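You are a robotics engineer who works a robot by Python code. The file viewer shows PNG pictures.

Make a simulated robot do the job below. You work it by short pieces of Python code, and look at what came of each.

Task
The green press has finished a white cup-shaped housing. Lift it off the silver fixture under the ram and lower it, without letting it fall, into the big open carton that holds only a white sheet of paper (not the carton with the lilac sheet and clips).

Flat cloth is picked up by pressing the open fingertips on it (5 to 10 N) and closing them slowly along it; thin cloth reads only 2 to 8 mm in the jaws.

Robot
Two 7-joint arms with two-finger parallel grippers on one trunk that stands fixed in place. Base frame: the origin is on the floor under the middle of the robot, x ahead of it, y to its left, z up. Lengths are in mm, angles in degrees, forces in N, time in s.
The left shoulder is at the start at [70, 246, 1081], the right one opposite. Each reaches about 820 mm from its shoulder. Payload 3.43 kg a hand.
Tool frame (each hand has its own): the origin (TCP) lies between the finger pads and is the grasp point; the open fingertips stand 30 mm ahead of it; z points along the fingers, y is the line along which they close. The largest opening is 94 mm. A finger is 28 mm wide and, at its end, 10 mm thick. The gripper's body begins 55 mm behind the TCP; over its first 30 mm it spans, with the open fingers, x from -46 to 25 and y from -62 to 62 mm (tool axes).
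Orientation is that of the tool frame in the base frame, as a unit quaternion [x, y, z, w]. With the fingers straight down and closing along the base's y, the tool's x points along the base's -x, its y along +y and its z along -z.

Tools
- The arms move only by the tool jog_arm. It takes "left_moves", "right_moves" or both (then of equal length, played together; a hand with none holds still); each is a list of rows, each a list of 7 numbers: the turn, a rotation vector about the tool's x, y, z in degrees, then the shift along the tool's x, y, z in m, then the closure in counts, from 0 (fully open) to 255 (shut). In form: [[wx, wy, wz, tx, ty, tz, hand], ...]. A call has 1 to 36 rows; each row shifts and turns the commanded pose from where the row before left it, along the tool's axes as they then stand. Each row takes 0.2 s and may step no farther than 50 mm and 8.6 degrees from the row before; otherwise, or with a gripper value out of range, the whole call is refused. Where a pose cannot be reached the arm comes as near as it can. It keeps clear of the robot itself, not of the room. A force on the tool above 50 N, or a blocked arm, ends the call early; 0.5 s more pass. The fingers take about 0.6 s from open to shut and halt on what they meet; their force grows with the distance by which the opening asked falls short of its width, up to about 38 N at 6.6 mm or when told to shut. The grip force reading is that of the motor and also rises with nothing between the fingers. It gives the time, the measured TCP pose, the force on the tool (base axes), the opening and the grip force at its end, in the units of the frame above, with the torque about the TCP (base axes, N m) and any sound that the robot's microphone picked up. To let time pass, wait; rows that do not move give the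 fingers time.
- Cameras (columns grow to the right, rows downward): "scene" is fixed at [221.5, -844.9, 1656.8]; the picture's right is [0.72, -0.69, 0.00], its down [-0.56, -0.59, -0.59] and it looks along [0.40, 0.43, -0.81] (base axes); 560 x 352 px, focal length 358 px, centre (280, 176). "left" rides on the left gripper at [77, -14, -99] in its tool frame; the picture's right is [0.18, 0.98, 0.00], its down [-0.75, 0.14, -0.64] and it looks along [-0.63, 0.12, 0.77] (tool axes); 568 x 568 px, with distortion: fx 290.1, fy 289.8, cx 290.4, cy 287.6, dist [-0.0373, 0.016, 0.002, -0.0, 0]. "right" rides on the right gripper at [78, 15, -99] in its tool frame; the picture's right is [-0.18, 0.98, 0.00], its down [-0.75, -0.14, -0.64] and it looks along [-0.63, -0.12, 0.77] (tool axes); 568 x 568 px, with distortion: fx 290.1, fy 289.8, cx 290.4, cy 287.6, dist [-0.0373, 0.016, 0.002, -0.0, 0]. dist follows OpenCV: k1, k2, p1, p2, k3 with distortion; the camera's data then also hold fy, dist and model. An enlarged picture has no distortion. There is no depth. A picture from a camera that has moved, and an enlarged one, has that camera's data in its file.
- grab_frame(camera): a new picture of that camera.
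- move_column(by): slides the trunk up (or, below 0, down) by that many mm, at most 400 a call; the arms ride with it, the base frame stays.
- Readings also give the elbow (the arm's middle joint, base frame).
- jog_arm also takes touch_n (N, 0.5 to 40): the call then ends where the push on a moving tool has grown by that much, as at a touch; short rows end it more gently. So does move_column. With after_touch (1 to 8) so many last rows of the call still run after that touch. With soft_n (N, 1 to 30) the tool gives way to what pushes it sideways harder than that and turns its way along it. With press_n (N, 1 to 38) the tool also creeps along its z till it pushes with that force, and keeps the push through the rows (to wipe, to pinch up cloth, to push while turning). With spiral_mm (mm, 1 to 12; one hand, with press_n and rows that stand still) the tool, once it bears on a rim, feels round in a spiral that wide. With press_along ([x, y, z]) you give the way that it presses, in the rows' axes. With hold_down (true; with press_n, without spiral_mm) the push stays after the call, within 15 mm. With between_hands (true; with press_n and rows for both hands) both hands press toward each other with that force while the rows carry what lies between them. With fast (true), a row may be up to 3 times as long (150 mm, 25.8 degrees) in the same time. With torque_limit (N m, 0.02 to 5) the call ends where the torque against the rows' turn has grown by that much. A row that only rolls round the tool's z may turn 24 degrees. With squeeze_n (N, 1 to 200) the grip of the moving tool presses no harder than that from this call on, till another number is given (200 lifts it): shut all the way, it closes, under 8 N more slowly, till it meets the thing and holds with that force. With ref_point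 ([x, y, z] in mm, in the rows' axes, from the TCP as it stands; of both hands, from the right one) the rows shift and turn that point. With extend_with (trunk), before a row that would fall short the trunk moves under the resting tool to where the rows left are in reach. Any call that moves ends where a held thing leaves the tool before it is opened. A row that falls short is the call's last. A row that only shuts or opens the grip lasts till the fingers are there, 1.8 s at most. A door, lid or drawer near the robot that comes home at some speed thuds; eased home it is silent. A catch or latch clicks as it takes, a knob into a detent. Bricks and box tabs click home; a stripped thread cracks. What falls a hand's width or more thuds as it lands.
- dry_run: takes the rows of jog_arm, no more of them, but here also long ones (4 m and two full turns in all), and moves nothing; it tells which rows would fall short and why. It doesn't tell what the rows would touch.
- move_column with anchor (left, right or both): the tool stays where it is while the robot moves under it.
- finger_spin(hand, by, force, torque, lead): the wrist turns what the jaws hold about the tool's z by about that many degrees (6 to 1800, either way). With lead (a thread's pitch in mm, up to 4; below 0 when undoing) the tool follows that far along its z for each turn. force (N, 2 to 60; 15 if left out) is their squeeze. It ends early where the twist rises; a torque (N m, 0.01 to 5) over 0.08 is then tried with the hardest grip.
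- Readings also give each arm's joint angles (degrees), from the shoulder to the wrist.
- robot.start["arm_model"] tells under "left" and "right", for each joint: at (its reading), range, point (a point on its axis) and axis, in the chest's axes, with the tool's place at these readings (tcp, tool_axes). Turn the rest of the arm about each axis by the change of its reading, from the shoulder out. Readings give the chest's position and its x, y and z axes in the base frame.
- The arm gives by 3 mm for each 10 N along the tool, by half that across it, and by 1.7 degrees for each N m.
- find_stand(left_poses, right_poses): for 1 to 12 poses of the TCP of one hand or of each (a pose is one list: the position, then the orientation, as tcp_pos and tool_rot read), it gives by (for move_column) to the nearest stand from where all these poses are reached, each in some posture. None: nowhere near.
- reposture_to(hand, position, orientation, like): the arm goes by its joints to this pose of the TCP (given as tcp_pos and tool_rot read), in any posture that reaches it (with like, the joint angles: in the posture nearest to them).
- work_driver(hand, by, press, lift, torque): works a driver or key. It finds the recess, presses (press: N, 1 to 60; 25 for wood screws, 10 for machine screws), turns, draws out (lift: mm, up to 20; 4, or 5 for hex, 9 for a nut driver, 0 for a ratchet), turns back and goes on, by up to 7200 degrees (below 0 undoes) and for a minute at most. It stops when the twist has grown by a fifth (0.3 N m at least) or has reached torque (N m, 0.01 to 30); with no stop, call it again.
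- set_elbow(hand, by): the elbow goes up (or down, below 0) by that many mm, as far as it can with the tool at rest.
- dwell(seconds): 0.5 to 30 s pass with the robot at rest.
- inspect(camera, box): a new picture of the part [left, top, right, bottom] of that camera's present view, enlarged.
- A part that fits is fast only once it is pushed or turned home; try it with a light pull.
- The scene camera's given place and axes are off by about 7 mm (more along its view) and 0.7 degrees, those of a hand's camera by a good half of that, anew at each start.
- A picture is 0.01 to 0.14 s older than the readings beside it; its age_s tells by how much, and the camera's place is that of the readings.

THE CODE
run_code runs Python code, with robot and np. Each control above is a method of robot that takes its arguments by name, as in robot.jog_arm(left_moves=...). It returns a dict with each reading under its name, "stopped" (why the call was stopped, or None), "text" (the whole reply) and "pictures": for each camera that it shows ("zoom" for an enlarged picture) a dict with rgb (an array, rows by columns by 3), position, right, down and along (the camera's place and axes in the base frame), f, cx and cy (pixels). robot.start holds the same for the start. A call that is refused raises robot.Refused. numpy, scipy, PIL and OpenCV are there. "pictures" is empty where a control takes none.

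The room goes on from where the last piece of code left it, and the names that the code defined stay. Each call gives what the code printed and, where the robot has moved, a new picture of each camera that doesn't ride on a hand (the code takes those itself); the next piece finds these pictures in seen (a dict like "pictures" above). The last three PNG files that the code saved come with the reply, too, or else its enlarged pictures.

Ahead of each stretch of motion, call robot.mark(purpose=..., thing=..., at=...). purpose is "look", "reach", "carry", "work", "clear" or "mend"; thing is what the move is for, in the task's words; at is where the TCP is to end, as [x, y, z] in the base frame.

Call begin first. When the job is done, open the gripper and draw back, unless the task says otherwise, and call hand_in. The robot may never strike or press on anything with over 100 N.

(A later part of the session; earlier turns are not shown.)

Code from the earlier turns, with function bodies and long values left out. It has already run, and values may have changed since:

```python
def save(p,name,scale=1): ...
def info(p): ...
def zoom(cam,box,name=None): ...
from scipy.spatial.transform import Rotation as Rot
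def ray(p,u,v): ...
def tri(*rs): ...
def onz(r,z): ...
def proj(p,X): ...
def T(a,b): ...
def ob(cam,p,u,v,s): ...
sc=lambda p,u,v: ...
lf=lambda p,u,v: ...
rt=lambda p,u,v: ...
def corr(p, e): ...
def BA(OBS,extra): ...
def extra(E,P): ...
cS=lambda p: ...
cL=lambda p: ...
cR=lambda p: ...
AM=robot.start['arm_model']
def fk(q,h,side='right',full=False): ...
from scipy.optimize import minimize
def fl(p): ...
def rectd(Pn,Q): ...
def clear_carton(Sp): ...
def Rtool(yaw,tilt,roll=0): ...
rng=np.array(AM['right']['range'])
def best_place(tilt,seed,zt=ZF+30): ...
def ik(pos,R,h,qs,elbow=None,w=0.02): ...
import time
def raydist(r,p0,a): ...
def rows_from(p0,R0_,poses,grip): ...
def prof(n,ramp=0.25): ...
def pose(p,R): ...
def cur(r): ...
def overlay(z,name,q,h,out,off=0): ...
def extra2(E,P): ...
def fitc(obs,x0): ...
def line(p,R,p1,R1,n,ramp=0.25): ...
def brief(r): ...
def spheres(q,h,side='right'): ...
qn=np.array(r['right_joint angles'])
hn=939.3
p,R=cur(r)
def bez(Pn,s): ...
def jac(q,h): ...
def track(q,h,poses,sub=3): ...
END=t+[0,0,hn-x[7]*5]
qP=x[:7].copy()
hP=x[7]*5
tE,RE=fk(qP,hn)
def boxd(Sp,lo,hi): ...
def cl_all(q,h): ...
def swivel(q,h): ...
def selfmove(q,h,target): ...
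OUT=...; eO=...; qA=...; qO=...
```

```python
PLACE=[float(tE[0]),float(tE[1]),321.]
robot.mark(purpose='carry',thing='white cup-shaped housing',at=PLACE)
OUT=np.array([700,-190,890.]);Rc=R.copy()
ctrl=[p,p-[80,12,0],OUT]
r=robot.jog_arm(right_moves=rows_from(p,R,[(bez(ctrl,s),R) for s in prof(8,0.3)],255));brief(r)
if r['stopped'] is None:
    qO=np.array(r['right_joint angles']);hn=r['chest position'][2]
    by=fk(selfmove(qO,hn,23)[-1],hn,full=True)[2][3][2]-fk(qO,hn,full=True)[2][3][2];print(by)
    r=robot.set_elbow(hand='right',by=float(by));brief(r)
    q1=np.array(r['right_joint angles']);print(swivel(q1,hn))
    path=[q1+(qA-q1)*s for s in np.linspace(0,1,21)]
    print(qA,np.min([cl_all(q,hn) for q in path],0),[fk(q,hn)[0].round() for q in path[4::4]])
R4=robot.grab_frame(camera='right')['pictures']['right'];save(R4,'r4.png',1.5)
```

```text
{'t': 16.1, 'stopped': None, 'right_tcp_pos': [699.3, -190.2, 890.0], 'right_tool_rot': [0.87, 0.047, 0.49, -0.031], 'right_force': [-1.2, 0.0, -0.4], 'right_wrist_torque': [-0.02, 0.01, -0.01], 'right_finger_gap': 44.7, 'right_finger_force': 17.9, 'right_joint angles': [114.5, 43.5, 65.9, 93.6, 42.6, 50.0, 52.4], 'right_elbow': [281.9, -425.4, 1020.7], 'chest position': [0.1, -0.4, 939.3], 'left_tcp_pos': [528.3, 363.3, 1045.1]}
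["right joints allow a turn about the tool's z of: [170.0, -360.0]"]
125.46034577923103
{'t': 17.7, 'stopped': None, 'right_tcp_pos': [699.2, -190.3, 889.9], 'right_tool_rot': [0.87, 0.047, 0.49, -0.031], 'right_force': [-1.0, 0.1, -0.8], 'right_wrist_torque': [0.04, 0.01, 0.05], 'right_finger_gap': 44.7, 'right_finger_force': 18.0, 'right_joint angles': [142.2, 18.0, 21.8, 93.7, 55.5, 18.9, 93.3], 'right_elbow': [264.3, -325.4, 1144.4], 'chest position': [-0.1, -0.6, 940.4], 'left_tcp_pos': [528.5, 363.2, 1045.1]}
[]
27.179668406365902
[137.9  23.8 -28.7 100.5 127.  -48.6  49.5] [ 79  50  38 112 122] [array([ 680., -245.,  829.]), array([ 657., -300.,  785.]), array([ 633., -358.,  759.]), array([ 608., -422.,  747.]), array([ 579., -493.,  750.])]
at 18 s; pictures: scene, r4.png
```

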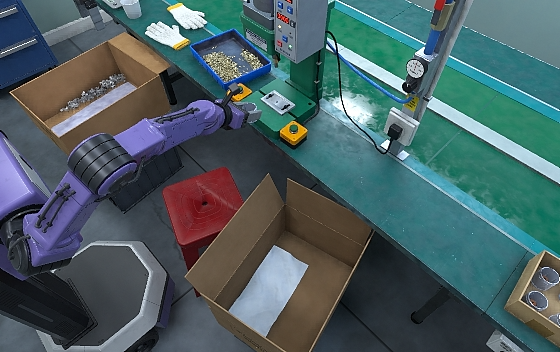

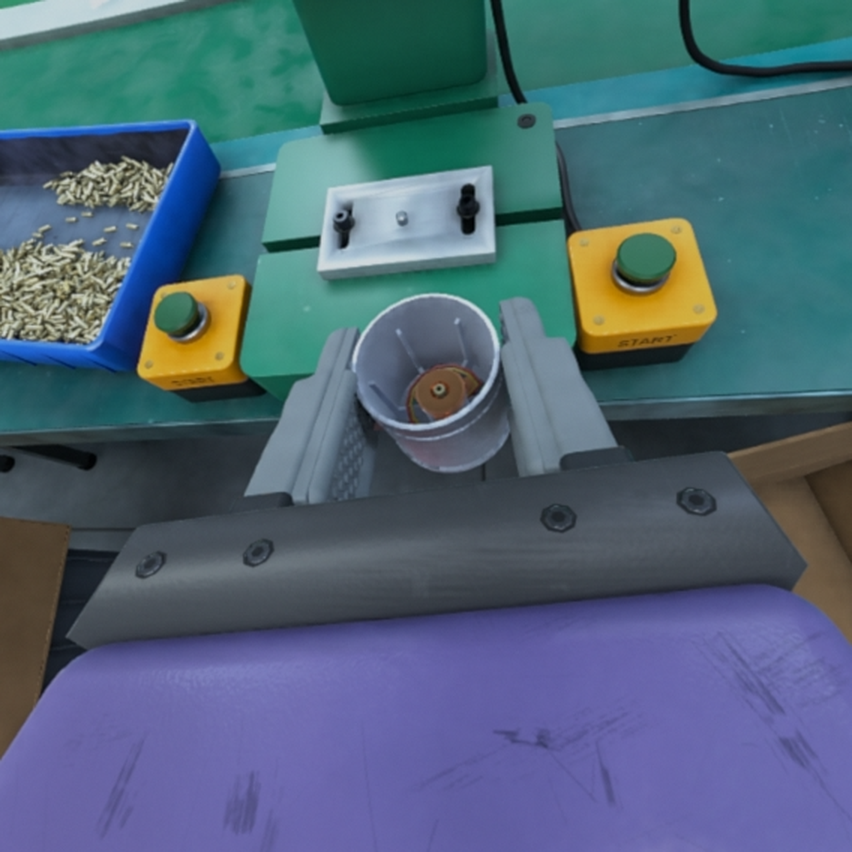

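```python
AB=np.array([tE[0],tE[1],752.])
r=robot.reposture_to(hand='right',position=[float(v) for v in AB],orientation=[float(v) for v in Rot.from_matrix(Rc).as_quat()],like=[float(v) for v in qA]);brief(r)
q1=np.array(r['right_joint angles']);hn=r['chest position'][2];print(swivel(q1,hn),fk(q1,hn)[0])
R5=robot.grab_frame(camera='right')['pictures']['right'];save(R5,'r5.png',1.5)
p,R=cur(r)
qE=track(q1,hn,line(p,R,tE,R,40))[-1];print(qE,swivel(qE,hn),clear_carton(spheres(qE,hP)[0]).min())
```

```text
Traceback (most recent call last):
  File "code29", line 3, in <module>
    r=robot.reposture_to(hand='right',position=[float(v) for v in AB],orientation=[float(v) for v in Rot.from_matrix(Rc).as_quat()],like=[float(v) for v in qA]);brief(r)
Refused: it found no way there; nothing moved
at 18 s; pictures: scene
```

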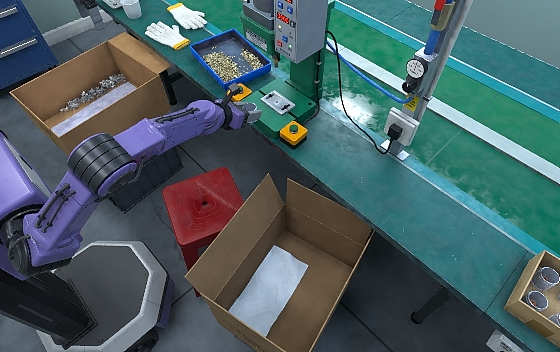

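```python
p,R=cur(r);q1=np.array(r['right_joint angles']);hn=r['chest position'][2]
print(Rot.from_matrix(Rc).as_quat(),fk(qA,hn)[0],Rot.from_matrix(fk(qA,hn)[1]).as_quat())
ctrl=[p,[620,-340,890],[END[0],END[1]-50,850],[END[0],END[1]-15,700],END]
poses=[(bez(ctrl,s),R) for s in np.linspace(0,1,25)[1:]]
d=robot.dry_run(right_moves=rows_from(p,R,poses,255));print(d)
Q=track(q1,hn,[(bez(ctrl,s),R) for s in np.linspace(0,1,121)[1:]])
for q in Q[9::10]: print('  ',fk(q,hn)[0],q,round(swivel(q,hn)),cl_all(q,hn))
```

```text
[ 0.9  0.   0.5 -0. ] [ 578.6 -493.5  751.1] [ 0.9  0.   0.5 -0. ]
{'stopped': None, 'text': 'every row is in reach', 'every row is in reach': '', 'pictures': {}}
   [ 674.4 -241.8  888.1] [146.5  27.2  18.6 100.4  48.6  18.2  93.2] 33 [194, 104, 65, 135, 154]
   [ 652.7 -294.1  882.1] [151.2  35.5  13.4 104.8  44.2  15.9  91.4] 38 [185, 111, 81, 158, 188]
   [ 634.2 -344.   871.3] [155.6  42.5   7.1 106.8  41.3  12.3  89.1] 42 [182, 115, 95, 188, 226]
   [ 618.8 -389.2  855. ] [159.2  48.5   0.8 106.9  38.7   8.5  86.9] 45 [181, 116, 119, 223, 267]
   [ 606.2 -427.8  833.2] [161.3  54.2  -4.2 105.6  36.    5.1  84.8] 48 [176, 116, 142, 258, 307]
   [ 596.5 -458.7  805.6] [161.7  60.2  -7.2 103.4  33.1   2.7  82.4] 51 [167, 115, 162, 292, 343]
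   [ 589.2 -481.1  772.4] [159.8  66.7  -7.4 100.7  30.    1.4  79.6] 55 [157, 118, 179, 323, 376]
   [ 584.1 -495.3  733.9] [153.5  73.7  -2.6  97.6  26.6   1.   76.4] 60 [145, 123, 192, 352, 407]
   [ 581.  -502.   690.5] [133.2  80.4  16.5  93.9  22.5   1.   73.3] 64 [129, 129, 206, 380, 437]
   [ 579.3 -502.4  643.1] [73.6 82.6 75.2 89.2 13.2  0.8 75.4] 70 [99, 145, 224, 410, 467]
   [ 578.6 -498.7  592.4] [ 33.6  76.2 115.1  83.1   6.8  -0.2  74.5] 76 [56, 173, 249, 442, 488]
   [ 578.6 -493.5  539.6] [ 22.1  67.  127.2  74.8   4.2  -2.8  70.5] 82 [13, 196, 281, 478, 510]
at 18 s; pictures: scene
```

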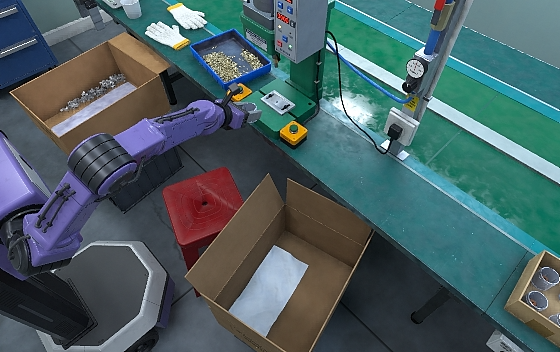

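```python
def best_place_sw(sw,seed,tilt=31.2,zt=320):
    up=Rtool(0,tilt)[2]
    def ce(x):
        t,R=fk(x[:7],x[7]*5); return np.r_[(t[2]-zt)/10,(R[2]-up)[1:]*20,(swivel(x[:7],x[7]*5)-sw)/3]
    def ci(x):
        Sp,N=spheres(x[:7],x[7]*5); return (clear_carton(Sp).min(0)-x[8])/10
    return minimize(lambda x:-x[8],seed,method='SLSQP',bounds=[(a+6,b-6) for a,b in rng]+[(86,250),(-100,100)],constraints=[{'type':'eq','fun':ce},{'type':'ineq','fun':ci}],options={'maxiter':120}).x
for sw in (-6,0,4,8,12):
    xx=best_place_sw(sw,np.r_[qP,hP/5,10]);t,R_,p_,_,_=fk(xx[:7],xx[7]*5,full=True)
    print(sw,xx[:7],'h',round(xx[7]*5),'clear',round(xx[8],1),'tcp',t,'yaw',round(np.degrees(np.arctan2(R_[1,2],R_[0,2]))),'elbow',p_[3],'wrist',p_[5])
def trackd(q,h,poses,lam=1e-3,it=4):
    out=[];q=q.copy()
    for pp,Rr in poses:
        for k in range(it):
            t,Rc_,J=jac(q,h);e=np.r_[(pp-t)/1000,Rot.from_matrix(Rr@Rc_.T).as_rotvec()]
            q=q+np.degrees(J.T@np.linalg.solve(J@J.T+lam*np.eye(6),e))
        out.append(q.copy())
    return np.array(out)
poses=[fk(q1+(qA-q1)*s,hn) for s in np.linspace(0,1,31)[1:]]
for lam in (1e-6,1e-4,1e-3):
    Q=trackd(q1,hn,poses,lam);print(lam)
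    for q in Q[2::3]: print('  ',q,round(swivel(q,hn)))
```

```text
-6 [ 97.3  33.   -9.   75.6 142.4 -56.   37.5] h 719 clear 26.2 tcp [ 578.7 -493.5  320. ] yaw 6 elbow [ 311.1 -407.8  720.1] wrist [ 417.1 -510.1  418.4]
0 [ 97.1  35.1  -4.1  74.8 142.2 -51.1  32.5] h 720 clear 22.8 tcp [ 589.3 -488.4  320. ] yaw 4 elbow [ 306.7 -414.2  720. ] wrist [ 427.1 -499.4  418.4]
4 [ 96.2  36.6  -0.4  74.  150.7 -46.5  25.2] h 724 clear 19.7 tcp [ 594.2 -504.4  320. ] yaw -4 elbow [ 303.4 -418.7  719.6] wrist [ 432.2 -492.4  418.4]
8 [ 95.   38.    3.4  73.2 152.5 -44.3  20.5] h 728 clear 16.4 tcp [ 598.6 -502.1  320. ] yaw -6 elbow [ 300.1 -422.9  718.6] wrist [ 437.  -485.2  418.4]
12 [ 93.5  39.4   7.5  72.2 151.  -42.6  17.2] h 733 clear 12.8 tcp [ 603.4 -492.3  320. ] yaw -5 elbow [ 296.7 -426.8  717. ] wrist [ 441.5 -478.1  418.4]
1e-06
   [141.8  18.4  16.6  94.4  62.5  12.   89.4] 24
   [141.5  18.4  11.1  95.1  67.8   4.7  87.6] 21
   [140.9  20.2   7.   95.7  68.9  -0.9  87.5] 20
   [140.2  24.7   5.   96.4  67.7  -3.8  86.1] 22
   [140.   30.8   4.1  97.1  65.9  -5.   83. ] 26
   [140.4  38.2   3.7  97.7  63.6  -4.9  78.6] 31
   [141.8  46.4   3.4  98.4  60.6  -3.7  73.4] 38
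   [144.7  55.2   2.4  99.1  56.7  -1.9  67.9] 45
   [150.3  64.1  -0.8  99.8  51.8   0.4  62.4] 52
   [162.   72.3  -9.5 100.4  46.1   2.6  57.2] 59
0.0001
   [141.8  18.4  16.6  94.4  62.5  11.9  89.4] 24
   [141.5  18.4  11.1  95.1  67.8   4.7  87.6] 21
   [140.9  20.2   7.   95.7  68.9  -0.9  87.6] 20
   [140.2  24.7   5.1  96.4  67.7  -3.8  86.2] 22
   [140.   30.8   4.1  97.1  65.9  -5.   83. ] 26
   [140.4  38.2   3.7  97.7  63.6  -4.9  78.6] 31
   [141.8  46.4   3.4  98.4  60.6  -3.7  73.4] 38
   [144.7  55.2   2.4  99.1  56.6  -1.8  67.9] 45
   [150.3  64.1  -0.8  99.8  51.7   0.4  62.5] 52
   [162.   72.3  -9.5 100.4  46.    2.6  57.2] 59
0.001
   [141.8  18.3  16.5  94.4  62.4  11.9  89.5] 24
   [141.5  18.4  11.   95.1  67.6   4.6  87.9] 21
   [140.8  20.2   7.1  95.7  68.5  -0.9  87.9] 20
   [140.2  24.7   5.1  96.4  67.3  -3.8  86.4] 22
   [140.   30.9   4.2  97.1  65.5  -4.9  83.3] 26
   [140.4  38.2   3.8  97.7  63.2  -4.8  78.9] 31
   [141.8  46.5   3.4  98.4  60.1  -3.7  73.8] 38
   [144.7  55.2   2.4  99.1  56.2  -1.8  68.4] 45
   [150.3  64.1  -0.8  99.8  51.2   0.4  63. ] 52
   [162.   72.3  -9.5 100.4  45.5   2.6  57.8] 59
at 18 s; pictures: none, as the robot has not moved
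```

```python
_A=np.array(AM['right']['axis']);_A=_A/np.linalg.norm(_A,axis=1)[:,None];_P=np.array(AM['right']['point']);_at=np.array(AM['right']['at'])
_K=np.array([[[0,-a[2],a[1]],[a[2],0,-a[0]],[-a[1],a[0],0]] for a in _A])
def bjac(Q,h):
    n=len(Q);Rr=np.tile(np.eye(3),(n,1,1));t=np.tile([-0.8,0.2,h],(n,1));ps_=[];as_=[]
    for i in range(7):
        ps_.append(Rr@_P[i]+t);as_.append(Rr@_A[i]);th=np.radians(Q[:,i]-_at[i])[:,None,None]
        Ri=np.eye(3)+np.sin(th)*_K[i]+(1-np.cos(th))*(_K[i]@_K[i])
        t=t+np.einsum('nij,nj->ni',Rr,_P[i]-Ri@_P[i]);Rr=Rr@Ri
    tc=Rr@np.array(AM['right']['tcp'])+t;Rt=Rr@np.array(AM['right']['tool_axes']).T
    ps_=np.stack(ps_,1);as_=np.stack(as_,1)
    J=np.concatenate([np.cross(as_,tc[:,None]-ps_)/1000,as_],2).transpose(0,2,1)
    return tc,Rt,J,ps_
def bswivel(ps_):
    u=ps_[:,5]-ps_[:,1];u/=np.linalg.norm(u,axis=1)[:,None];e=ps_[:,3]-ps_[:,1]
    upv=np.array([0,0,1.])-u*u[:,2:3];return np.degrees(np.arctan2((e*np.cross(u,upv)).sum(1),(e*upv).sum(1)))
from scipy.special import comb
def bern(n,s): return np.array([comb(n,k)*s**k*(1-s)**(n-k) for k in range(n+1)]).T
END2=np.array([587.,-490.,540.])
pf,Rf=fk(q1,hn)
def make(par,s,p0=pf,R0_=Rf):
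    # par: n x 6 (yaw x3, pitch-up x3) inner control values
    B=bern(4,s);pos=B@np.array([p0,[620,-330,890],[END2[0],END2[1]-45,850],[END2[0],END2[1]-12,700],END2])
    n=len(par);yaw=np.c_[np.zeros(n),par[:,:3],np.full(n,-2.)]@B.T;pit=np.c_[np.zeros(n),par[:,3:6],np.zeros(n)]@B.T
    Rz=Rot.from_euler('z',yaw.reshape(-1,1),degrees=True).as_matrix();Ry=Rot.from_euler('y',pit.reshape(-1,1),degrees=True).as_matrix()
    return pos,(Rz@R0_@Ry).reshape(n,len(s),3,3),yaw,pit
def bsim(par,W,lam,ns=70,keep=False):
    pos,RR,yaw,pit=make(par,np.linspace(0,1,ns+1)[1:]);Q=np.tile(q1,(len(par),1));H_=[]
    for k in list(range(ns))+[ns-1]*2:
        tc,Rt,J,ps_=bjac(Q,hn);e=np.c_[(pos[k]-tc)/1000,Rot.from_matrix(RR[:,k]@Rt.transpose(0,2,1)).as_rotvec()]
        JW=J*W;Q=Q+np.degrees(np.einsum('nij,ni->nj',JW,np.linalg.solve(JW@J.transpose(0,2,1)+lam*np.eye(6),e[...,None])[...,0]));H_.append(Q)
    H_=np.array(H_)
    if keep: return H_
    return Q,bswivel(bjac(Q,hn)[3]),np.abs(np.diff(H_,axis=0)).max((0,2)),np.minimum(H_-rng[:,0],rng[:,1]-H_).min((0,2)),np.abs(yaw).max(1),np.abs(pit).max(1)
rs=np.random.RandomState(1)
par=np.c_[rs.uniform(-40,70,(4000,3)),rs.uniform(-45,45,(4000,3))]
t0=time.time();Qf,sw,stp,lim,my,mp=bsim(par,np.ones(7),1e-4);print(time.time()-t0)
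ok=(Qf[:,5]<-20)&(np.abs(Qf[:,4]-130)<50)&(lim>3);print(ok.sum())
idx=np.where(ok)[0];idx=idx[np.argsort(np.abs(sw[idx]+3)+0.25*my[idx]+0.4*mp[idx])][:300]
ens=[(np.ones(7),1e-6),(np.ones(7),1e-3)]+[(rs.uniform(.75,1.25,7),1e-4) for _ in range(6)]
SW=np.array([bsim(par[idx],W,l)[1] for W,l in ens])
for j in np.argsort(np.abs(SW.mean(0)+3)+2*SW.std(0)+0.25*my[idx]+0.4*mp[idx])[:15]:
    i=idx[j];print(par[i],'sw',round(sw[i],1),SW[:,j].min().round(1),SW[:,j].max().round(1),'step',stp[i].round(1),'lim',lim[i].round(),'yaw',my[i].round(),'pit',mp[i].round())
```

```text
1.5314867496490479
1308
[ 68.5  -8.8 -24.4 -39.   24.6 -43.2] sw -0.1 -4.8 8.6 step 23.9 lim 17.0 yaw 26.0 pit 15.0
[ 34.6 -34.7  10.4 -29.9   5.2  16.5] sw 5.9 1.6 16.1 step 18.0 lim 17.0 yaw 10.0 pit 11.0
[ 66.8 -34.1 -14.1 -39.1 -13.7  29.3] sw -4.1 -9.5 8.1 step 26.9 lim 9.0 yaw 22.0 pit 18.0
[ -7.7 -23.5 -28.1  -4.2 -41.5 -44.9] sw 2.3 -0.5 3.9 step 12.1 lim 15.0 yaw 19.0 pit 31.0
[  0.9 -14.3 -28.7 -24.6 -43.  -40.3] sw 4.1 -0.7 5.1 step 27.0 lim 19.0 yaw 16.0 pit 33.0
[-17.2  23.  -24.6 -23.3   3.3 -39.3] sw 12.8 10.1 13.9 step 7.9 lim 13.0 yaw 8.0 pit 17.0
[ 67.2 -29.4 -14.6 -34.3  27.4 -19.5] sw 10.9 8.7 14.8 step 17.4 lim 16.0 yaw 23.0 pit 10.0
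[ 21.7 -11.4  -3.3 -24.7  -6.9  12.5] sw 14.4 11.4 19.8 step 17.5 lim 17.0 yaw 7.0 pit 11.0
[-33.8  47.2 -31.9 -23.4 -30.1 -20.5] sw 11.4 10.8 14.5 step 14.3 lim 18.0 yaw 9.0 pit 22.0
[ 66.  -27.4   0.1 -40.   31.6 -40.3] sw 6.4 0.7 22.4 step 24.5 lim 16.0 yaw 23.0 pit 13.0
[ -1.2  45.3 -38.9 -12.9 -36.9  38.7] sw 17.7 12.5 20.7 step 9.5 lim 16.0 yaw 11.0 pit 12.0
[-18.2   6.9  -2.2  -6.3 -31.6  24.1] sw 22.5 20.2 23.5 step 15.1 lim 12.0 yaw 6.0 pit 10.0
[ -2.3  55.8 -37.3 -18.2  -0.2  -4. ] sw 18.5 14.6 21.3 step 7.6 lim 17.0 yaw 13.0 pit 8.0
[ 59.8  25.  -31.5 -41.1  39.9 -10.8] sw 7.4 1.8 22.1 step 25.8 lim 14.0 yaw 29.0 pit 11.0
[ 59.1  11.2 -17.3 -39.8  28.2 -18. ] sw 7.9 2.6 21.5 step 24.5 lim 16.0 yaw 26.0 pit 12.0
at 18 s; pictures: none, as the robot has not moved
```

```python
def cost(par):
    out=[bsim(par,W,l,ns=60) for W,l in ens[:6]]
    SW=np.array([o[1] for o in out]);ST=np.array([o[2] for o in out]);LM=np.array([o[3] for o in out]);q6=np.array([o[0][:,5] for o in out])
    return np.abs(SW+3).max(0)+1.2*ST.mean(0)+0.15*out[0][4]+0.35*out[0][5]+2*np.maximum(0,8-LM.min(0))+200*(q6.max(0)>-20)+0.02*np.abs(np.diff(par[:,:3],axis=1)).sum(1)+0.02*np.abs(np.diff(par[:,3:],axis=1)).sum(1)
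pop=np.c_[rs.uniform(-70,70,(2500,3)),rs.uniform(-60,45,(2500,3))];c=cost(pop)
for it in range(8):
    o=np.argsort(c)[:40];el=pop[o];ce_=c[o]
    new=el[rs.randint(0,40,500)]+rs.randn(500,6)*12*0.8**it
    pop=np.vstack([el,new]);c=np.r_[ce_,cost(new)]
o=np.argsort(c)
for i in o[:4]: print(pop[i],c[i])
best=pop[o[0]][None]
Hh=bsim(best,np.ones(7),1e-4,ns=72,keep=True)[:,0];pos,RR,yaw,pit=make(best,np.linspace(0,1,73)[1:])
for k in range(3,72,4): print(pos[k],round(yaw[0,k]),'tilt',round(-np.degrees(np.arcsin(RR[0,k][2,2]))),Hh[k],round(swivel(Hh[k],hn)),cl_all(Hh[k],hn))
print([bsim(best,W,l)[1][0].round(1) for W,l in ens])
```

```text
[-29.5  37.5 -44.9 -13.7  -2.8 -32.3] 28.04797786824536
[-24.8  30.5 -39.4 -11.1 -10.1 -36.1] 30.646458811546264
[-22.4  25.5 -37.6 -14.1  -1.5 -45. ] 31.030787740036494
[-39.   78.6 -57.7 -25.7  29.2 -56.6] 31.372487877360474
[ 681.5 -221.8  890.4] -5 tilt 34 [146.7  17.5  17.   97.3  63.   19.5  90.4] 24 [198, 103, 61, 124, 142]
[ 666.6 -255.2  887.6] -7 tilt 36 [150.   19.1  12.8 100.3  67.8  18.1  86.8] 23 [191, 108, 73, 135, 160]
[ 653.2 -288.8  882.9] -8 tilt 37 [152.8  21.4   8.4 102.5  71.7  15.   82.5] 23 [185, 112, 82, 145, 181]
[ 641.4 -321.6  876. ] -7 tilt 38 [155.   23.2   3.3 103.8  77.3  10.1  76.6] 23 [181, 114, 91, 159, 206]
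[ 631.  -352.9  866.9] -6 tilt 39 [156.2  23.6  -2.5 104.3  92.    3.7  62.8] 21 [178, 116, 102, 177, 233]
[ 622.  -382.   855.3] -5 tilt 40 [157.2  36.2   0.1 103.7  96.8  10.8  42.3] 33 [177, 116, 117, 197, 260]
[ 614.2 -408.3  841.3] -4 tilt 41 [157.6  44.2   0.4 102.7  98.9  14.4  30.3] 40 [176, 115, 128, 217, 286]
[ 607.6 -431.4  824.8] -4 tilt 43 [157.5  49.6   0.1 101.3 100.1  16.5  22.5] 45 [170, 114, 140, 238, 312]
[ 602.2 -451.1  805.7] -5 tilt 44 [156.5  52.8  -0.7  99.9 100.5  17.   18.7] 47 [164, 114, 152, 258, 335]
[ 597.8 -467.2  784.2] -6 tilt 45 [154.4  54.   -1.7  98.6 100.1  15.7  18.9] 46 [157, 115, 163, 277, 357]
[ 594.3 -479.6  760.2] -8 tilt 45 [151.   52.8  -3.2  97.4  98.8  12.1  23.9] 42 [150, 118, 172, 296, 378]
[ 591.6 -488.6  734. ] -10 tilt 46 [146.   47.   -6.8  96.3  96.6   4.   36.8] 33 [142, 121, 178, 315, 398]
[ 589.7 -494.2  705.6] -12 tilt 46 [137.2  32.1 -15.5  95.1 114.6 -13.3  43.5] 11 [134, 124, 187, 335, 412]
[ 588.4 -496.9  675.3] -14 tilt 46 [130.4  28.5 -16.9  93.7 128.  -20.   39.6] 4 [118, 131, 198, 356, 424]
[ 587.6 -497.1  643.3] -14 tilt 44 [123.6  26.9 -16.8  91.8 138.3 -26.5  36.4] 0 [103, 142, 211, 379, 437]
[ 587.2 -495.6  609.8] -13 tilt 41 [116.4  27.5 -15.   88.9 145.1 -33.7  33.4] -2 [87, 159, 228, 397, 453]
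[ 587.  -492.9  575.3] -9 tilt 37 [108.2  30.6 -11.2  83.9 146.7 -42.2  31.9] -2 [71, 174, 249, 409, 474]
[ 587. -490.  540.] -2 tilt 31 [ 96.9  34.8  -5.3  74.7 141.6 -52.6  34.8] -2 [57, 189, 274, 431, 503]
[np.float64(-0.8), np.float64(-0.9), np.float64(0.3), np.float64(-0.6), np.float64(-2.1), np.float64(2.6), np.float64(-3.1), np.float64(-1.0)]
at 18 s; pictures: none, as the robot has not moved
```

```python
make1=make;best1=best.copy()
NI=5
def make(par,s,p0=pf,R0_=Rf):
    pos=bern(4,s)@np.array([p0,[620,-330,890],[END2[0],END2[1]-45,850],[END2[0],END2[1]-12,700],END2])
    from scipy.interpolate import CubicSpline
    B=CubicSpline(np.linspace(0,1,NI+2),np.eye(NI+2),bc_type='natural')(s)
    n=len(par);yaw=np.c_[np.zeros(n),par[:,:NI],np.full(n,-2.)]@B.T;pit=np.c_[np.zeros(n),par[:,NI:2*NI],np.zeros(n)]@B.T
    Rz=Rot.from_euler('z',yaw.reshape(-1,1),degrees=True).as_matrix();Ry=Rot.from_euler('y',pit.reshape(-1,1),degrees=True).as_matrix()
    return pos,(Rz@R0_@Ry).reshape(n,len(s),3,3),yaw,pit
def cost(par,detail=False):
    cs=[];SW=[]
    for W,l in ens[:6]:
        H_=bsim(par,W,l,ns=60,keep=True);d=np.abs(np.diff(H_,axis=0))
        sw=bswivel(bjac(H_[-1],hn)[3]);SW.append(sw)
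        lim=np.minimum(H_-rng[:,0],rng[:,1]-H_).min((0,2))
        cs.append(1.0*d.max((0,2))+0.08*(d.sum(0)*[1,1.5,1,1,.6,.6,.6]).sum(1)+2*np.maximum(0,8-lim)+200*(H_[-1,:,5]>-20))
    n=len(par);Y=np.c_[np.zeros(n),par[:,:NI],np.full(n,-2.)];Pt=np.c_[np.zeros(n),par[:,NI:],np.zeros(n)]
    if detail: return np.array(SW).T
    return np.abs(np.array(SW)+3).max(0)+np.mean(cs,0)+0.1*np.abs(Y).max(1)+0.3*np.abs(Pt).max(1)+0.06*np.abs(np.diff(Y,2,axis=1)).sum(1)+0.08*np.abs(np.diff(Pt,2,axis=1)).sum(1)
kn=np.linspace(0,1,NI+2)[1:-1];Bk=bern(4,kn)[:,1:4]
pop=np.c_[rs.uniform(-70,80,(2500,3))@Bk.T,rs.uniform(-60,45,(2500,3))@Bk.T];t0=time.time();c=cost(pop)
for it in range(12):
    o=np.argsort(c)[:30];el=pop[o];ce_=c[o]
    new=el[rs.randint(0,30,400)]+rs.randn(400,2*NI)*3*0.87**it+0.5*(el[rs.randint(0,30,400)]-el[rs.randint(0,30,400)])*(rs.rand(400,1)<.5)
    pop=np.vstack([el,new]);c=np.r_[ce_,cost(new)]
o=np.argsort(c);print(time.time()-t0)
for i in o[:3]: print(pop[i],c[i])
best=pop[o[0]][None]
Hh=bsim(best,np.ones(7),1e-4,ns=72,keep=True)[:,0];pos,RR,yaw,pit=make(best,np.linspace(0,1,73)[1:])
for k in range(3,72,4): print(pos[k],round(yaw[0,k]),'tilt',round(-np.degrees(np.arcsin(RR[0,k][2,2]))),Hh[k],round(swivel(Hh[k],hn)),cl_all(Hh[k],hn))
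print([bsim(best,W,l)[1][0].round(1) for W,l in ens])
```

```text
14.289463758468628
[ -6.4  -7.8  -8.   -9.8 -16.   -6.5 -11.1 -16.8 -15.7 -20.3] 57.4000765232385
[ -6.4  -6.1  -4.3  -7.6 -15.7  -7.   -8.9 -11.1 -14.3 -19.7] 57.58646779547785
[ -7.5  -7.7  -8.4  -9.9 -15.8  -6.6 -11.  -17.  -15.7 -20.4] 57.74960057565563
[ 681.5 -221.8  890.4] -3 tilt 33 [146.7  18.6  16.9  97.4  61.9  17.1  90.2] 25 [199, 103, 61, 123, 142]
[ 666.6 -255.2  887.6] -5 tilt 36 [150.4  18.9  11.6 100.2  69.1  14.4  86. ] 22 [191, 108, 73, 134, 162]
[ 653.2 -288.8  882.9] -6 tilt 38 [153.2  19.2   6.3 102.2  76.6  11.   80.7] 20 [185, 112, 82, 144, 182]
[ 641.4 -321.6  876. ] -7 tilt 39 [155.   20.2   1.4 103.5  84.9   7.5  72.9] 19 [181, 114, 91, 158, 206]
[ 631.  -352.9  866.9] -8 tilt 40 [156.1  26.1  -0.  103.9  93.4   8.9  58. ] 24 [178, 116, 102, 175, 232]
[ 622.  -382.   855.3] -8 tilt 42 [156.8  34.4   0.4 103.3  97.2  13.5  44.2] 32 [177, 116, 117, 193, 259]
[ 614.2 -408.3  841.3] -8 tilt 44 [156.8  41.3   1.  101.8 100.1  18.3  32.3] 38 [176, 116, 125, 212, 285]
[ 607.6 -431.4  824.8] -8 tilt 47 [156.1  46.2   1.2 100.  102.   21.7  23.9] 42 [171, 116, 138, 230, 311]
[ 602.2 -451.1  805.7] -8 tilt 48 [154.9  49.7   0.6  98.5 102.5  22.2  19.3] 44 [165, 115, 151, 251, 335]
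[ 597.8 -467.2  784.2] -8 tilt 47 [153.4  52.1  -0.8  97.8 101.6  19.2  19. ] 44 [157, 116, 162, 273, 357]
[ 594.3 -479.6  760.2] -8 tilt 46 [150.8  52.5  -2.6  97.1  99.8  13.8  22.8] 42 [150, 119, 172, 295, 378]
[ 591.6 -488.6  734. ] -10 tilt 47 [146.2  49.3  -4.9  95.9  97.8   7.2  31.8] 36 [142, 121, 179, 314, 399]
[ 589.7 -494.2  705.6] -13 tilt 49 [139.8  42.4  -7.8  93.9  98.7   1.   42.8] 26 [134, 125, 187, 331, 409]
[ 588.4 -496.9  675.3] -15 tilt 51 [132.9  36.  -10.   91.4 105.1  -3.9  47.7] 16 [122, 131, 198, 349, 417]
[ 587.6 -497.1  643.3] -16 tilt 51 [125.4  29.6 -13.3  89.2 117.9 -12.5  47.4] 6 [107, 143, 212, 370, 428]
[ 587.2 -495.6  609.8] -13 tilt 47 [117.5  26.6 -15.2  87.3 133.2 -25.3  41.5] -2 [91, 152, 230, 391, 445]
[ 587.  -492.9  575.3] -8 tilt 40 [108.8  29.6 -12.4  83.4 141.6 -39.1  35.5] -3 [74, 168, 250, 404, 470]
[ 587. -490.  540.] -2 tilt 31 [ 97.   34.7  -5.4  74.7 141.7 -52.7  34.7] -2 [58, 189, 274, 431, 503]
[np.float64(-1.7), np.float64(-1.4), np.float64(-0.6), np.float64(-1.0), np.float64(-4.4), np.float64(-0.0), np.float64(-3.3), np.float64(83.8)]
at 18 s; pictures: none, as the robot has not moved
```

```python
make=make1;END2=np.array([586.,-490.,570.])
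ens=[(np.ones(7),1e-6),(np.ones(7),1e-3),(np.ones(7),3e-3)]+[(rs.uniform(.75,1.25,7),1e-4) for _ in range(7)]
def cost(par):
    out=[bsim(par+dp,W,l,ns=60) for (W,l),dp in zip(ens,DP)]
    SW=np.array([o[1] for o in out]);ST=np.array([o[2] for o in out]);LM=np.array([o[3] for o in out]);q6=np.array([o[0][:,5] for o in out])
    return np.abs(SW+3).max(0)+1.2*ST.mean(0)+0.15*out[0][4]+0.35*out[0][5]+2*np.maximum(0,8-LM.min(0))+200*(q6.max(0)>-20)+0.02*np.abs(np.diff(par[:,:3],axis=1)).sum(1)+0.02*np.abs(np.diff(par[:,3:],axis=1)).sum(1)
DP=rs.randn(10,6)*1.0;DP[0]=0
pop=best1+rs.randn(500,6)*8;c=cost(pop)
for it in range(7):
    o=np.argsort(c)[:25];el=pop[o];ce_=c[o];new=el[rs.randint(0,25,300)]+rs.randn(300,6)*6*0.8**it
    pop=np.vstack([el,new]);c=np.r_[ce_,cost(new)]
best=pop[np.argmin(c)][None];print(best,c.min(),[float(bsim(best,W,l)[1][0].round(1)) for W,l in ens])
Hh=np.vstack([q1,bsim(best,np.ones(7),1e-4,ns=200,keep=True)[:200,0]]);sg=np.linspace(0,1,201)
pos=make(best,sg)[0]
from scipy.ndimage import gaussian_filter1d
w=gaussian_filter1d(np.maximum(np.linalg.norm(np.diff(pos,axis=0),axis=1)/32,np.abs(np.diff(Hh,axis=0)).max(1)/8),10,mode='nearest');cw=np.r_[0,np.cumsum(w)]
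n=int(cw[-1]/0.88)+1;srow=np.interp(prof(n,0.12),cw/cw[-1],sg);print(n)
p,R=cur(r);pos,RR,yaw,pit=make(best,srow,p,R);posesC=list(zip(pos,RR[0]))
rowsC=rows_from(p,R,posesC,255)
fine=[];pp,Rp=pf,Rf
for a,b in zip(*(lambda m:(m[0],m[1][0]))(make(best,srow))): fine+=line(pp,Rp,a,b,4,0.01);pp,Rp=a,b
Q=trackd(q1,hn,fine,1e-4,2)
for k in range(n): print(pos[k],round(yaw[0,k]),round(pit[0,k]),Q[4*k+3],round(swivel(Q[4*k+3],hn)),cl_all(Q[4*k+3],hn)[:3])
print(np.linalg.norm(np.array(rowsC)[:,:3],axis=1).max(),robot.dry_run(right_moves=rowsC)['text'])
```

```text
[[-19.8  25.4 -29.8 -14.2  -8.6 -28.7]] 40.20067904269765 [9.7, 10.4, 11.6, 7.5, 9.1, 7.6, 10.0, 10.1, 9.7, 7.6]
28
[ 697.  -194.2  889.9] -1 0 [142.9  17.9  21.1  94.2  56.7  18.8  92.9] 27 [207, 98, 51]
[ 690.6 -206.2  889.7] -2 -1 [144.7  17.6  19.   95.5  60.   18.3  91.4] 25 [203, 100, 55]
[ 680.5 -226.4  888.9] -4 -3 [147.3  17.7  15.8  97.6  65.1  16.9  88.7] 23 [198, 103, 63]
[ 668.6 -252.6  886.9] -5 -5 [150.2  18.2  11.7  99.7  71.3  14.2  84.4] 22 [191, 107, 72]
[ 659.  -275.6  884.2] -5 -6 [152.3  18.7   8.  101.2  77.6  11.2  79.3] 20 [187, 110, 79]
[ 651.5 -295.   881.1] -5 -7 [153.6  19.6   5.1 102.1  85.1   8.8  71.8] 20 [184, 112, 84]
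[ 645.1 -312.3  877.7] -5 -8 [154.5  23.2   4.4 102.7  91.1   9.4  61.9] 23 [182, 114, 89]
[ 639.2 -328.8  873.8] -5 -9 [155.1  28.    4.6 103.   94.2  11.4  53.2] 27 [180, 115, 93]
[ 633.5 -345.5  869.1] -4 -9 [155.7  32.8   4.8 103.1  96.3  13.5  45.3] 32 [179, 116, 99]
[ 627.8 -363.2  863.1] -4 -10 [156.2  37.6   4.8 102.9  98.   15.6  37.6] 36 [178, 116, 107]
[ 621.7 -382.3  855.3] -3 -11 [156.8  42.5   4.6 102.5  99.5  17.8  30. ] 41 [177, 117, 118]
[ 615.3 -403.4  844.7] -3 -12 [157.2  47.5   4.1 101.7 100.8  19.9  22.4] 45 [177, 116, 128]
[ 608.7 -426.2  829.9] -3 -13 [157.3  52.1   3.4 100.5 101.8  21.6  15.6] 49 [173, 116, 139]
[ 602.4 -448.3  810.5] -3 -14 [156.6  55.8   2.4  99.  102.3  22.2  10.9] 51 [167, 115, 153]
[ 597.1 -467.2  787. ] -4 -15 [154.7  58.    1.4  97.6 102.1  21.    9.5] 51 [159, 116, 165]
[ 593.1 -480.8  761.8] -5 -15 [151.7  58.4   0.4  96.4 101.1  17.9  11.9] 49 [150, 119, 175]
[ 590.8 -488.3  740.9] -7 -15 [148.5  57.3  -0.6  95.6  99.8  13.8  16.9] 46 [144, 122, 181]
[ 589.5 -492.2  725.1] -7 -15 [145.6  55.   -2.1  95.1  98.4   9.1  23.2] 42 [140, 123, 185]
[ 588.7 -494.5  711.9] -8 -15 [142.7  50.1  -5.2  94.6  97.7   2.3  32.4] 34 [136, 124, 189]
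[ 588.  -496.   699.4] -9 -15 [138.7  41.8 -10.4  94.2 107.3  -7.9  36.3] 23 [133, 126, 192]
[ 587.4 -496.9  686.3] -9 -14 [135.3  38.7 -12.   93.7 115.8 -13.1  34.1] 17 [126, 129, 197]
[ 586.9 -497.3  671.2] -10 -13 [131.8  36.8 -12.6  93.  123.  -17.7  31.8] 14 [118, 133, 202]
[ 586.5 -497.   652.2] -10 -12 [127.5  35.8 -12.4  92.  129.9 -22.8  29.3] 11 [109, 139, 209]
[ 586.2 -495.5  628. ] -9 -9 [121.9  36.3 -10.9  90.1 135.7 -29.   26.6] 9 [97, 150, 220]
[ 586.  -493.1  601.6] -7 -6 [115.2  38.5  -7.5  87.  137.9 -35.9  24.9] 9 [83, 163, 234]
[ 586.  -491.3  583.4] -5 -3 [109.7  40.6  -4.1  83.6 136.7 -41.2  25.3] 10 [75, 174, 245]
[ 586.  -490.3  573.3] -3 -1 [106.1  41.8  -2.   81.2 135.  -44.6  26.5] 10 [70, 180, 251]
[ 586. -490.  570.] -2 0 [104.8  42.1  -1.2  80.3 134.4 -45.7  27. ] 10 [69, 182, 254]
4.122082479705634 every row is in reach
at 18 s; pictures: scene
```

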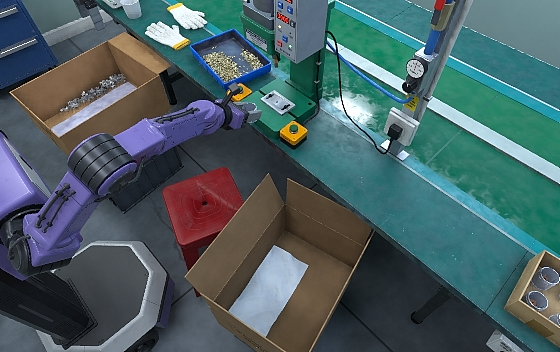

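```python
END2=np.array([586.,-490.,555.])
cand=np.vstack([best1,best,best1+rs.randn(700,6)*9,np.array([[-7.7,-23.5,-28.1,-4.2,-41.5,-44.9]])+rs.randn(500,6)*9,np.c_[rs.uniform(-50,70,(1500,3)),rs.uniform(-60,30,(1500,3))]])
o0=bsim(cand,np.ones(7),1e-4,ns=100);keep=np.where((np.abs(o0[1]+1)<7)&(o0[0][:,5]<-20)|(np.arange(len(cand))<2))[0];print(len(keep))
cand=cand[keep];SW=[];ST=[]
for k in range(24):
    o=bsim(cand+rs.randn(6)*1.5,rs.uniform(.8,1.2,7),10**rs.uniform(-5,-2.5),ns=100);SW.append(np.where(o[0][:,5]<-20,o[1],99));ST.append(o[2])
SW=np.array(SW);ST=np.array(ST)
sc_=np.abs(SW+3).mean(0)+ST.mean(0)+0.1*o0[4][keep]+0.25*o0[5][keep]
for j in [0,1]+list(np.argsort(sc_)[:12]): print(j,cand[j],'sw',np.percentile(SW[:,j],[0,50,100]),'step',ST[:,j].mean().round(1),ST[:,j].max().round(1),'yaw',o0[4][keep][j].round(),'pit',o0[5][keep][j].round(),'lim',o0[3][keep][j].round())
```

```text
263
0 [-29.5  37.5 -44.9 -13.7  -2.8 -32.3] sw [-4.4  2.9 99. ] step 12.4 22.0 yaw 14.0 pit 15.0 lim 12.0
1 [-19.8  25.4 -29.8 -14.2  -8.6 -28.7] sw [ 5.4  9.1 99. ] step 8.0 13.6 yaw 10.0 pit 15.0 lim 13.0
156 [-10.5 -12.  -35.5  -5.5 -38.6 -48.3] sw [-8.  -0.2  6.2] step 10.8 18.4 yaw 19.0 pit 31.0 lim 15.0
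145 [ -6.1 -28.7 -36.7  -5.6 -40.6 -49.9] sw [-9.4 -2.8  3.1] step 11.6 26.2 yaw 24.0 pit 32.0 lim 15.0
189 [ -3.6 -31.8 -29.9 -11.4 -38.9 -42.3] sw [-5.5 -1.7  4.7] step 12.2 28.1 yaw 22.0 pit 30.0 lim 16.0
161 [ -8.7 -23.9 -32.4  -7.2 -48.  -42.2] sw [-4.4 -1.4  5.1] step 12.2 24.0 yaw 21.0 pit 32.0 lim 16.0
21 [-25.7  37.1 -42.3 -14.3  -6.1 -46.8] sw [-1.6  1.5 99. ] step 9.4 21.0 yaw 13.0 pit 22.0 lim 14.0
108 [ -5.5 -25.8 -28.2  -8.6 -46.6 -38. ] sw [-5.3  0.6  6.5] step 12.0 21.7 yaw 20.0 pit 31.0 lim 16.0
183 [ -8.7 -23.2 -36.3  -6.3 -42.8 -53.9] sw [-8.7  0.5  6.7] step 11.0 16.4 yaw 22.0 pit 35.0 lim 16.0
90 [-33.3  45.9 -46.1  -3.4 -31.  -39. ] sw [-6.3 -0.1 99. ] step 10.9 18.4 yaw 14.0 pit 25.0 lim 14.0
141 [ -8.5 -24.3 -23.2  -2.6 -47.4 -31. ] sw [-0.9  2.7  8.5] step 11.7 26.8 yaw 18.0 pit 27.0 lim 15.0
175 [ -9.8 -22.8 -36.3   1.9 -49.7 -51.6] sw [-6.3  0.1  6.2] step 11.6 22.9 yaw 23.0 pit 35.0 lim 15.0
99 [-12.5 -13.7 -34.1  -6.1 -45.6 -40.9] sw [-9.4 -1.8  5.1] step 13.9 38.0 yaw 19.0 pit 31.0 lim 16.0
177 [ -6.7 -38.1 -29.5   0.2 -42.7 -50.1] sw [-3.8  1.6  8.4] step 11.2 23.7 yaw 25.0 pit 32.0 lim 15.0
at 18 s; pictures: none, as the robot has not moved
```

```python
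def show(b):
    Hh=bsim(b,np.ones(7),1e-4,ns=90,keep=True)[:,0];pos,RR,yaw,pit=make(b,np.linspace(0,1,91)[1:])
    for k in range(4,90,5): print(pos[k],round(yaw[0,k]),'tilt',round(-np.degrees(np.arcsin(RR[0,k][2,2]))),Hh[k],round(swivel(Hh[k],hn)),cl_all(Hh[k],hn)[:3])
b156=cand[156][None].copy();show(b156)
c2=np.c_[rs.uniform(-30,90,(1500,3)),rs.uniform(-35,35,(1500,3))]
o0=bsim(c2,np.ones(7),1e-4,ns=100);keep=np.where((o0[1]<40)&(o0[0][:,5]<-20)&(o0[2]<9)&(o0[3]>5))[0];c2=c2[keep];print(len(c2));SW=[];ST=[]
for k in range(20):
    o=bsim(c2+rs.randn(6)*1.5,rs.uniform(.8,1.2,7),10**rs.uniform(-5,-2.5),ns=100);SW.append(np.where(o[0][:,5]<-20,o[1],99));ST.append(o[2])
SW=np.array(SW);ST=np.array(ST)
sc_=np.abs(SW+3).mean(0)*.5+ST.mean(0)+0.1*o0[4][keep]+0.25*o0[5][keep]
for j in list(np.argsort(sc_)[:8]): print(j,c2[j],'sw',np.percentile(SW[:,j],[0,50,100]),'step',ST[:,j].mean().round(1),ST[:,j].max().round(1),'yaw',o0[4][keep][j].round(),'pit',o0[5][keep][j].round(),'lim',o0[3][keep][j].round())
```

```text
[ 681.4 -221.8  890.4] -2 tilt 33 [146.2  20.2  17.9  97.8  58.   18.2  91.7] 27 [199, 103, 61]
[ 666.5 -255.2  887.6] -4 tilt 35 [150.3  20.   12.1 100.4  66.1  14.5  87.5] 23 [191, 108, 72]
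[ 653.1 -288.8  882.9] -6 tilt 38 [153.5  16.1   4.  101.8  85.9   7.4  75.5] 16 [185, 112, 83]
[ 641.2 -321.6  876.1] -8 tilt 42 [154.3  25.6   6.1 101.7  98.6  15.8  51.1] 26 [180, 115, 92]
[ 630.7 -352.9  867. ] -9 tilt 46 [154.8  32.3   6.7 100.8 102.4  22.7  38.8] 32 [178, 117, 104]
[ 621.5 -382.   855.5] -11 tilt 49 [154.6  36.9   6.5  99.1 105.   28.3  29.9] 36 [177, 119, 115]
[ 613.7 -408.3  841.7] -13 tilt 53 [153.8  40.1   6.   96.9 106.9  32.8  23.4] 39 [176, 119, 124]
[ 607.  -431.4  825.4] -15 tilt 56 [152.3  42.5   5.4  94.6 108.3  36.   18.8] 40 [172, 120, 136]
[ 601.5 -451.1  806.7] -16 tilt 59 [150.2  44.2   5.   92.4 109.2  38.   15.8] 40 [166, 121, 148]
[ 597.  -467.2  785.6] -17 tilt 61 [147.6  45.6   4.8  90.4 109.8  38.4  14.2] 40 [159, 120, 160]
[ 593.4 -479.6  762.3] -18 tilt 62 [144.7  46.7   4.6  89.  109.9  37.2  14.2] 40 [150, 122, 169]
[ 590.7 -488.6  736.9] -19 tilt 62 [141.4  47.6   4.4  88.2 109.4  34.   15.8] 39 [141, 124, 177]
[ 588.8 -494.2  709.7] -19 tilt 61 [137.9  48.2   4.   88.  108.3  28.4  19.2] 37 [134, 126, 187]
[ 587.4 -496.9  680.8] -18 tilt 58 [134.1  47.7   2.6  88.3 106.   19.7  25.7] 34 [128, 131, 197]
[ 586.6 -497.1  650.5] -16 tilt 54 [129.2  42.2  -2.9  88.5 103.    4.1  40.7] 24 [112, 141, 210]
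[ 586.2 -495.6  619.2] -13 tilt 48 [119.9  27.5 -15.   88.  128.  -22.5  43.4] 0 [96, 150, 225]
[ 586.  -492.9  587.2] -8 tilt 41 [111.8  29.7 -13.1  85.2 139.7 -37.2  35.7] -2 [79, 167, 243]
[ 586. -490.  555.] -2 tilt 31 [100.7  35.5  -6.4  77.7 140.7 -51.9  33.7] 0 [63, 188, 264]
129
124 [-21.   32.3 -20.6  -9.5 -29.1   8.9] sw [16.7 22.9 28. ] step 7.2 16.9 yaw 6.0 pit 12.0 lim 13.0
33 [ -3.8  23.1  26.3 -14.7 -11.8  32.1] sw [29.2 35.6 42.9] step 3.5 8.7 yaw 16.0 pit 11.0 lim 15.0
82 [  2.2  18.3  17.9 -11.4 -24.   11.8] sw [32.1 38.3 46.6] step 2.9 3.8 yaw 13.0 pit 11.0 lim 16.0
39 [  5.4  74.6  -6.8 -19.3  10.1   2. ] sw [29.1 36.1 43.5] step 4.0 5.2 yaw 28.0 pit 6.0 lim 17.0
49 [-17.8  32.2 -11.7 -22.6  10.    1.5] sw [29.2 35.5 99. ] step 3.4 7.0 yaw 5.0 pit 8.0 lim 10.0
107 [ 23.5  47.3  -0.2 -17.   10.9   7.4] sw [34.7 40.8 47.5] step 3.4 4.1 yaw 24.0 pit 5.0 lim 17.0
51 [ 19.4   4.8  20.  -14.  -33.7  23.4] sw [32.9 38.7 45.5] step 3.7 4.7 yaw 12.0 pit 13.0 lim 18.0
123 [ 26.2  28.1  29.5 -17.7 -20.5  27. ] sw [30.6 36.6 42.9] step 4.5 5.7 yaw 24.0 pit 11.0 lim 18.0
at 18 s; pictures: none, as the robot has not moved
```

```python
best=np.array([[-8.5,-20.,-36.,-5.5,-39.5,-49.]])
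Hh=np.vstack([q1,bsim(best,np.ones(7),1e-4,ns=200,keep=True)[:200,0]]);pos=make(best,sg)[0]
w=gaussian_filter1d(np.maximum(np.linalg.norm(np.diff(pos,axis=0),axis=1)/32,np.abs(np.diff(Hh,axis=0)).max(1)/10),10,mode='nearest');cw=np.r_[0,np.cumsum(w)]
n=min(34,int(cw[-1]/0.88)+1);srow=np.interp(prof(n,0.12),cw/cw[-1],sg);print(n)
p,R=cur(r);pos,RR,yaw,pit=make(best,srow,p,R);posesC=list(zip(pos,RR[0]));rowsC=rows_from(p,R,posesC,255)
m=make(best,srow)
for sub,it in ((1,15),(2,10),(2,1),(4,3)):
    fine=[];pp,Rp=pf,Rf
    for a,b in zip(m[0],m[1][0]): fine+=line(pp,Rp,a,b,sub,0.01);pp,Rp=a,b
    for lam in (1e-5,1e-4,2.5e-3):
        Q=trackd(q1,hn,fine,lam,it);print(sub,it,lam,Q[-1],round(swivel(Q[-1],hn),1),np.abs(np.diff(Q[sub-1::sub],axis=0)).max().round(1))
print(np.linalg.norm(np.array(rowsC)[:,:3],axis=1).round(1),(np.linalg.norm(np.array(rowsC)[:,3:6],axis=1)*1000).round(),robot.dry_run(right_moves=rowsC)['text'])
```

```text
27
1 15 1e-05 [100.1  32.5  -9.3  77.6 143.4 -54.3  36.8] -4.6 16.3
1 15 0.0001 [100.1  32.6  -9.2  77.6 143.3 -54.3  36.7] -4.4 16.1
1 15 0.0025 [100.6  35.3  -6.4  77.6 140.8 -52.   33.9] -0.3 14.4
2 10 1e-05 [100.4  34.4  -7.4  77.6 141.7 -52.8  34.9] -1.8 14.8
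2 10 0.0001 [100.4  34.5  -7.3  77.6 141.6 -52.7  34.8] -1.6 14.5
2 10 0.0025 [100.6  35.7  -6.1  77.6 140.5 -51.7  33.6] 0.2 14.9
2 1 1e-05 [100.4  34.4  -7.4  77.6 141.7 -52.8  34.9] -1.8 16.8
2 1 0.0001 [100.4  34.4  -7.4  77.6 141.6 -52.7  34.8] -1.6 17.4
2 1 0.0025 [100.8  36.8  -4.9  77.7 139.5 -50.8  32.4] 1.9 17.4
4 3 1e-05 [100.5  35.1  -6.6  77.6 140.9 -52.1  34.1] -0.6 14.8
4 3 0.0001 [100.5  35.2  -6.5  77.6 140.9 -52.1  34.1] -0.5 14.9
4 3 0.0025 [100.6  35.9  -5.9  77.6 140.3 -51.5  33.4] 0.5 15.9
[0.3 1.  1.8 2.3 2.1 2.1 2.2 2.5 3.1 3.9 4.3 4.2 3.8 2.9 1.5 0.4 1.9 2.5
 2.6 2.6 2.9 3.5 4.4 5.8 5.5 3.7 1.3] [ 5. 14. 23. 26. 21. 19. 19. 20. 24. 29. 31. 31. 31. 31. 31. 31. 29. 22.
 17. 14. 14. 14. 16. 19. 16. 10.  3.] every row is in reach
at 18 s; pictures: scene
```

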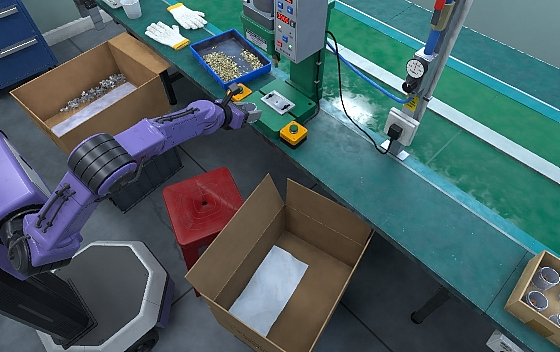

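```python
robot.mark(purpose='carry',thing='white cup-shaped housing',at=[586.,-490.,321.])
r=robot.jog_arm(right_moves=rowsC);brief(r)
q2=np.array(r['right_joint angles']);hn=r['chest position'][2];print(swivel(q2,hn),fk(q2,hn)[0])
R5=robot.grab_frame(camera='right')['pictures']['right'];save(R5,'r5.png',1.5)
z23=zoom('scene',[90,150,400,352],'z23.png')
```

```text
{'t': 23.6, 'stopped': None, 'right_tcp_pos': [587.5, -491.2, 553.4], 'right_tool_rot': [0.87, 0.036, 0.491, -0.02], 'right_force': [1.1, 0.2, -0.2], 'right_wrist_torque': [-0.01, 0.02, 0.05], 'right_finger_gap': 44.6, 'right_finger_force': 17.1, 'right_joint angles': [100.4, 34.4, -7.3, 77.4, 141.6, -52.5, 34.3], 'right_elbow': [306.1, -411.1, 954.3], 'chest position': [-0.1, -0.6, 940.3], 'left_tcp_pos': [528.4, 363.2, 1045.2]}
["right joints allow a turn about the tool's z of: [170.0, -230.0]"]
-1.6118622947006487 [ 587.  -490.6  555.2]
at 24 s; pictures: scene, r5.png, z23.png
```

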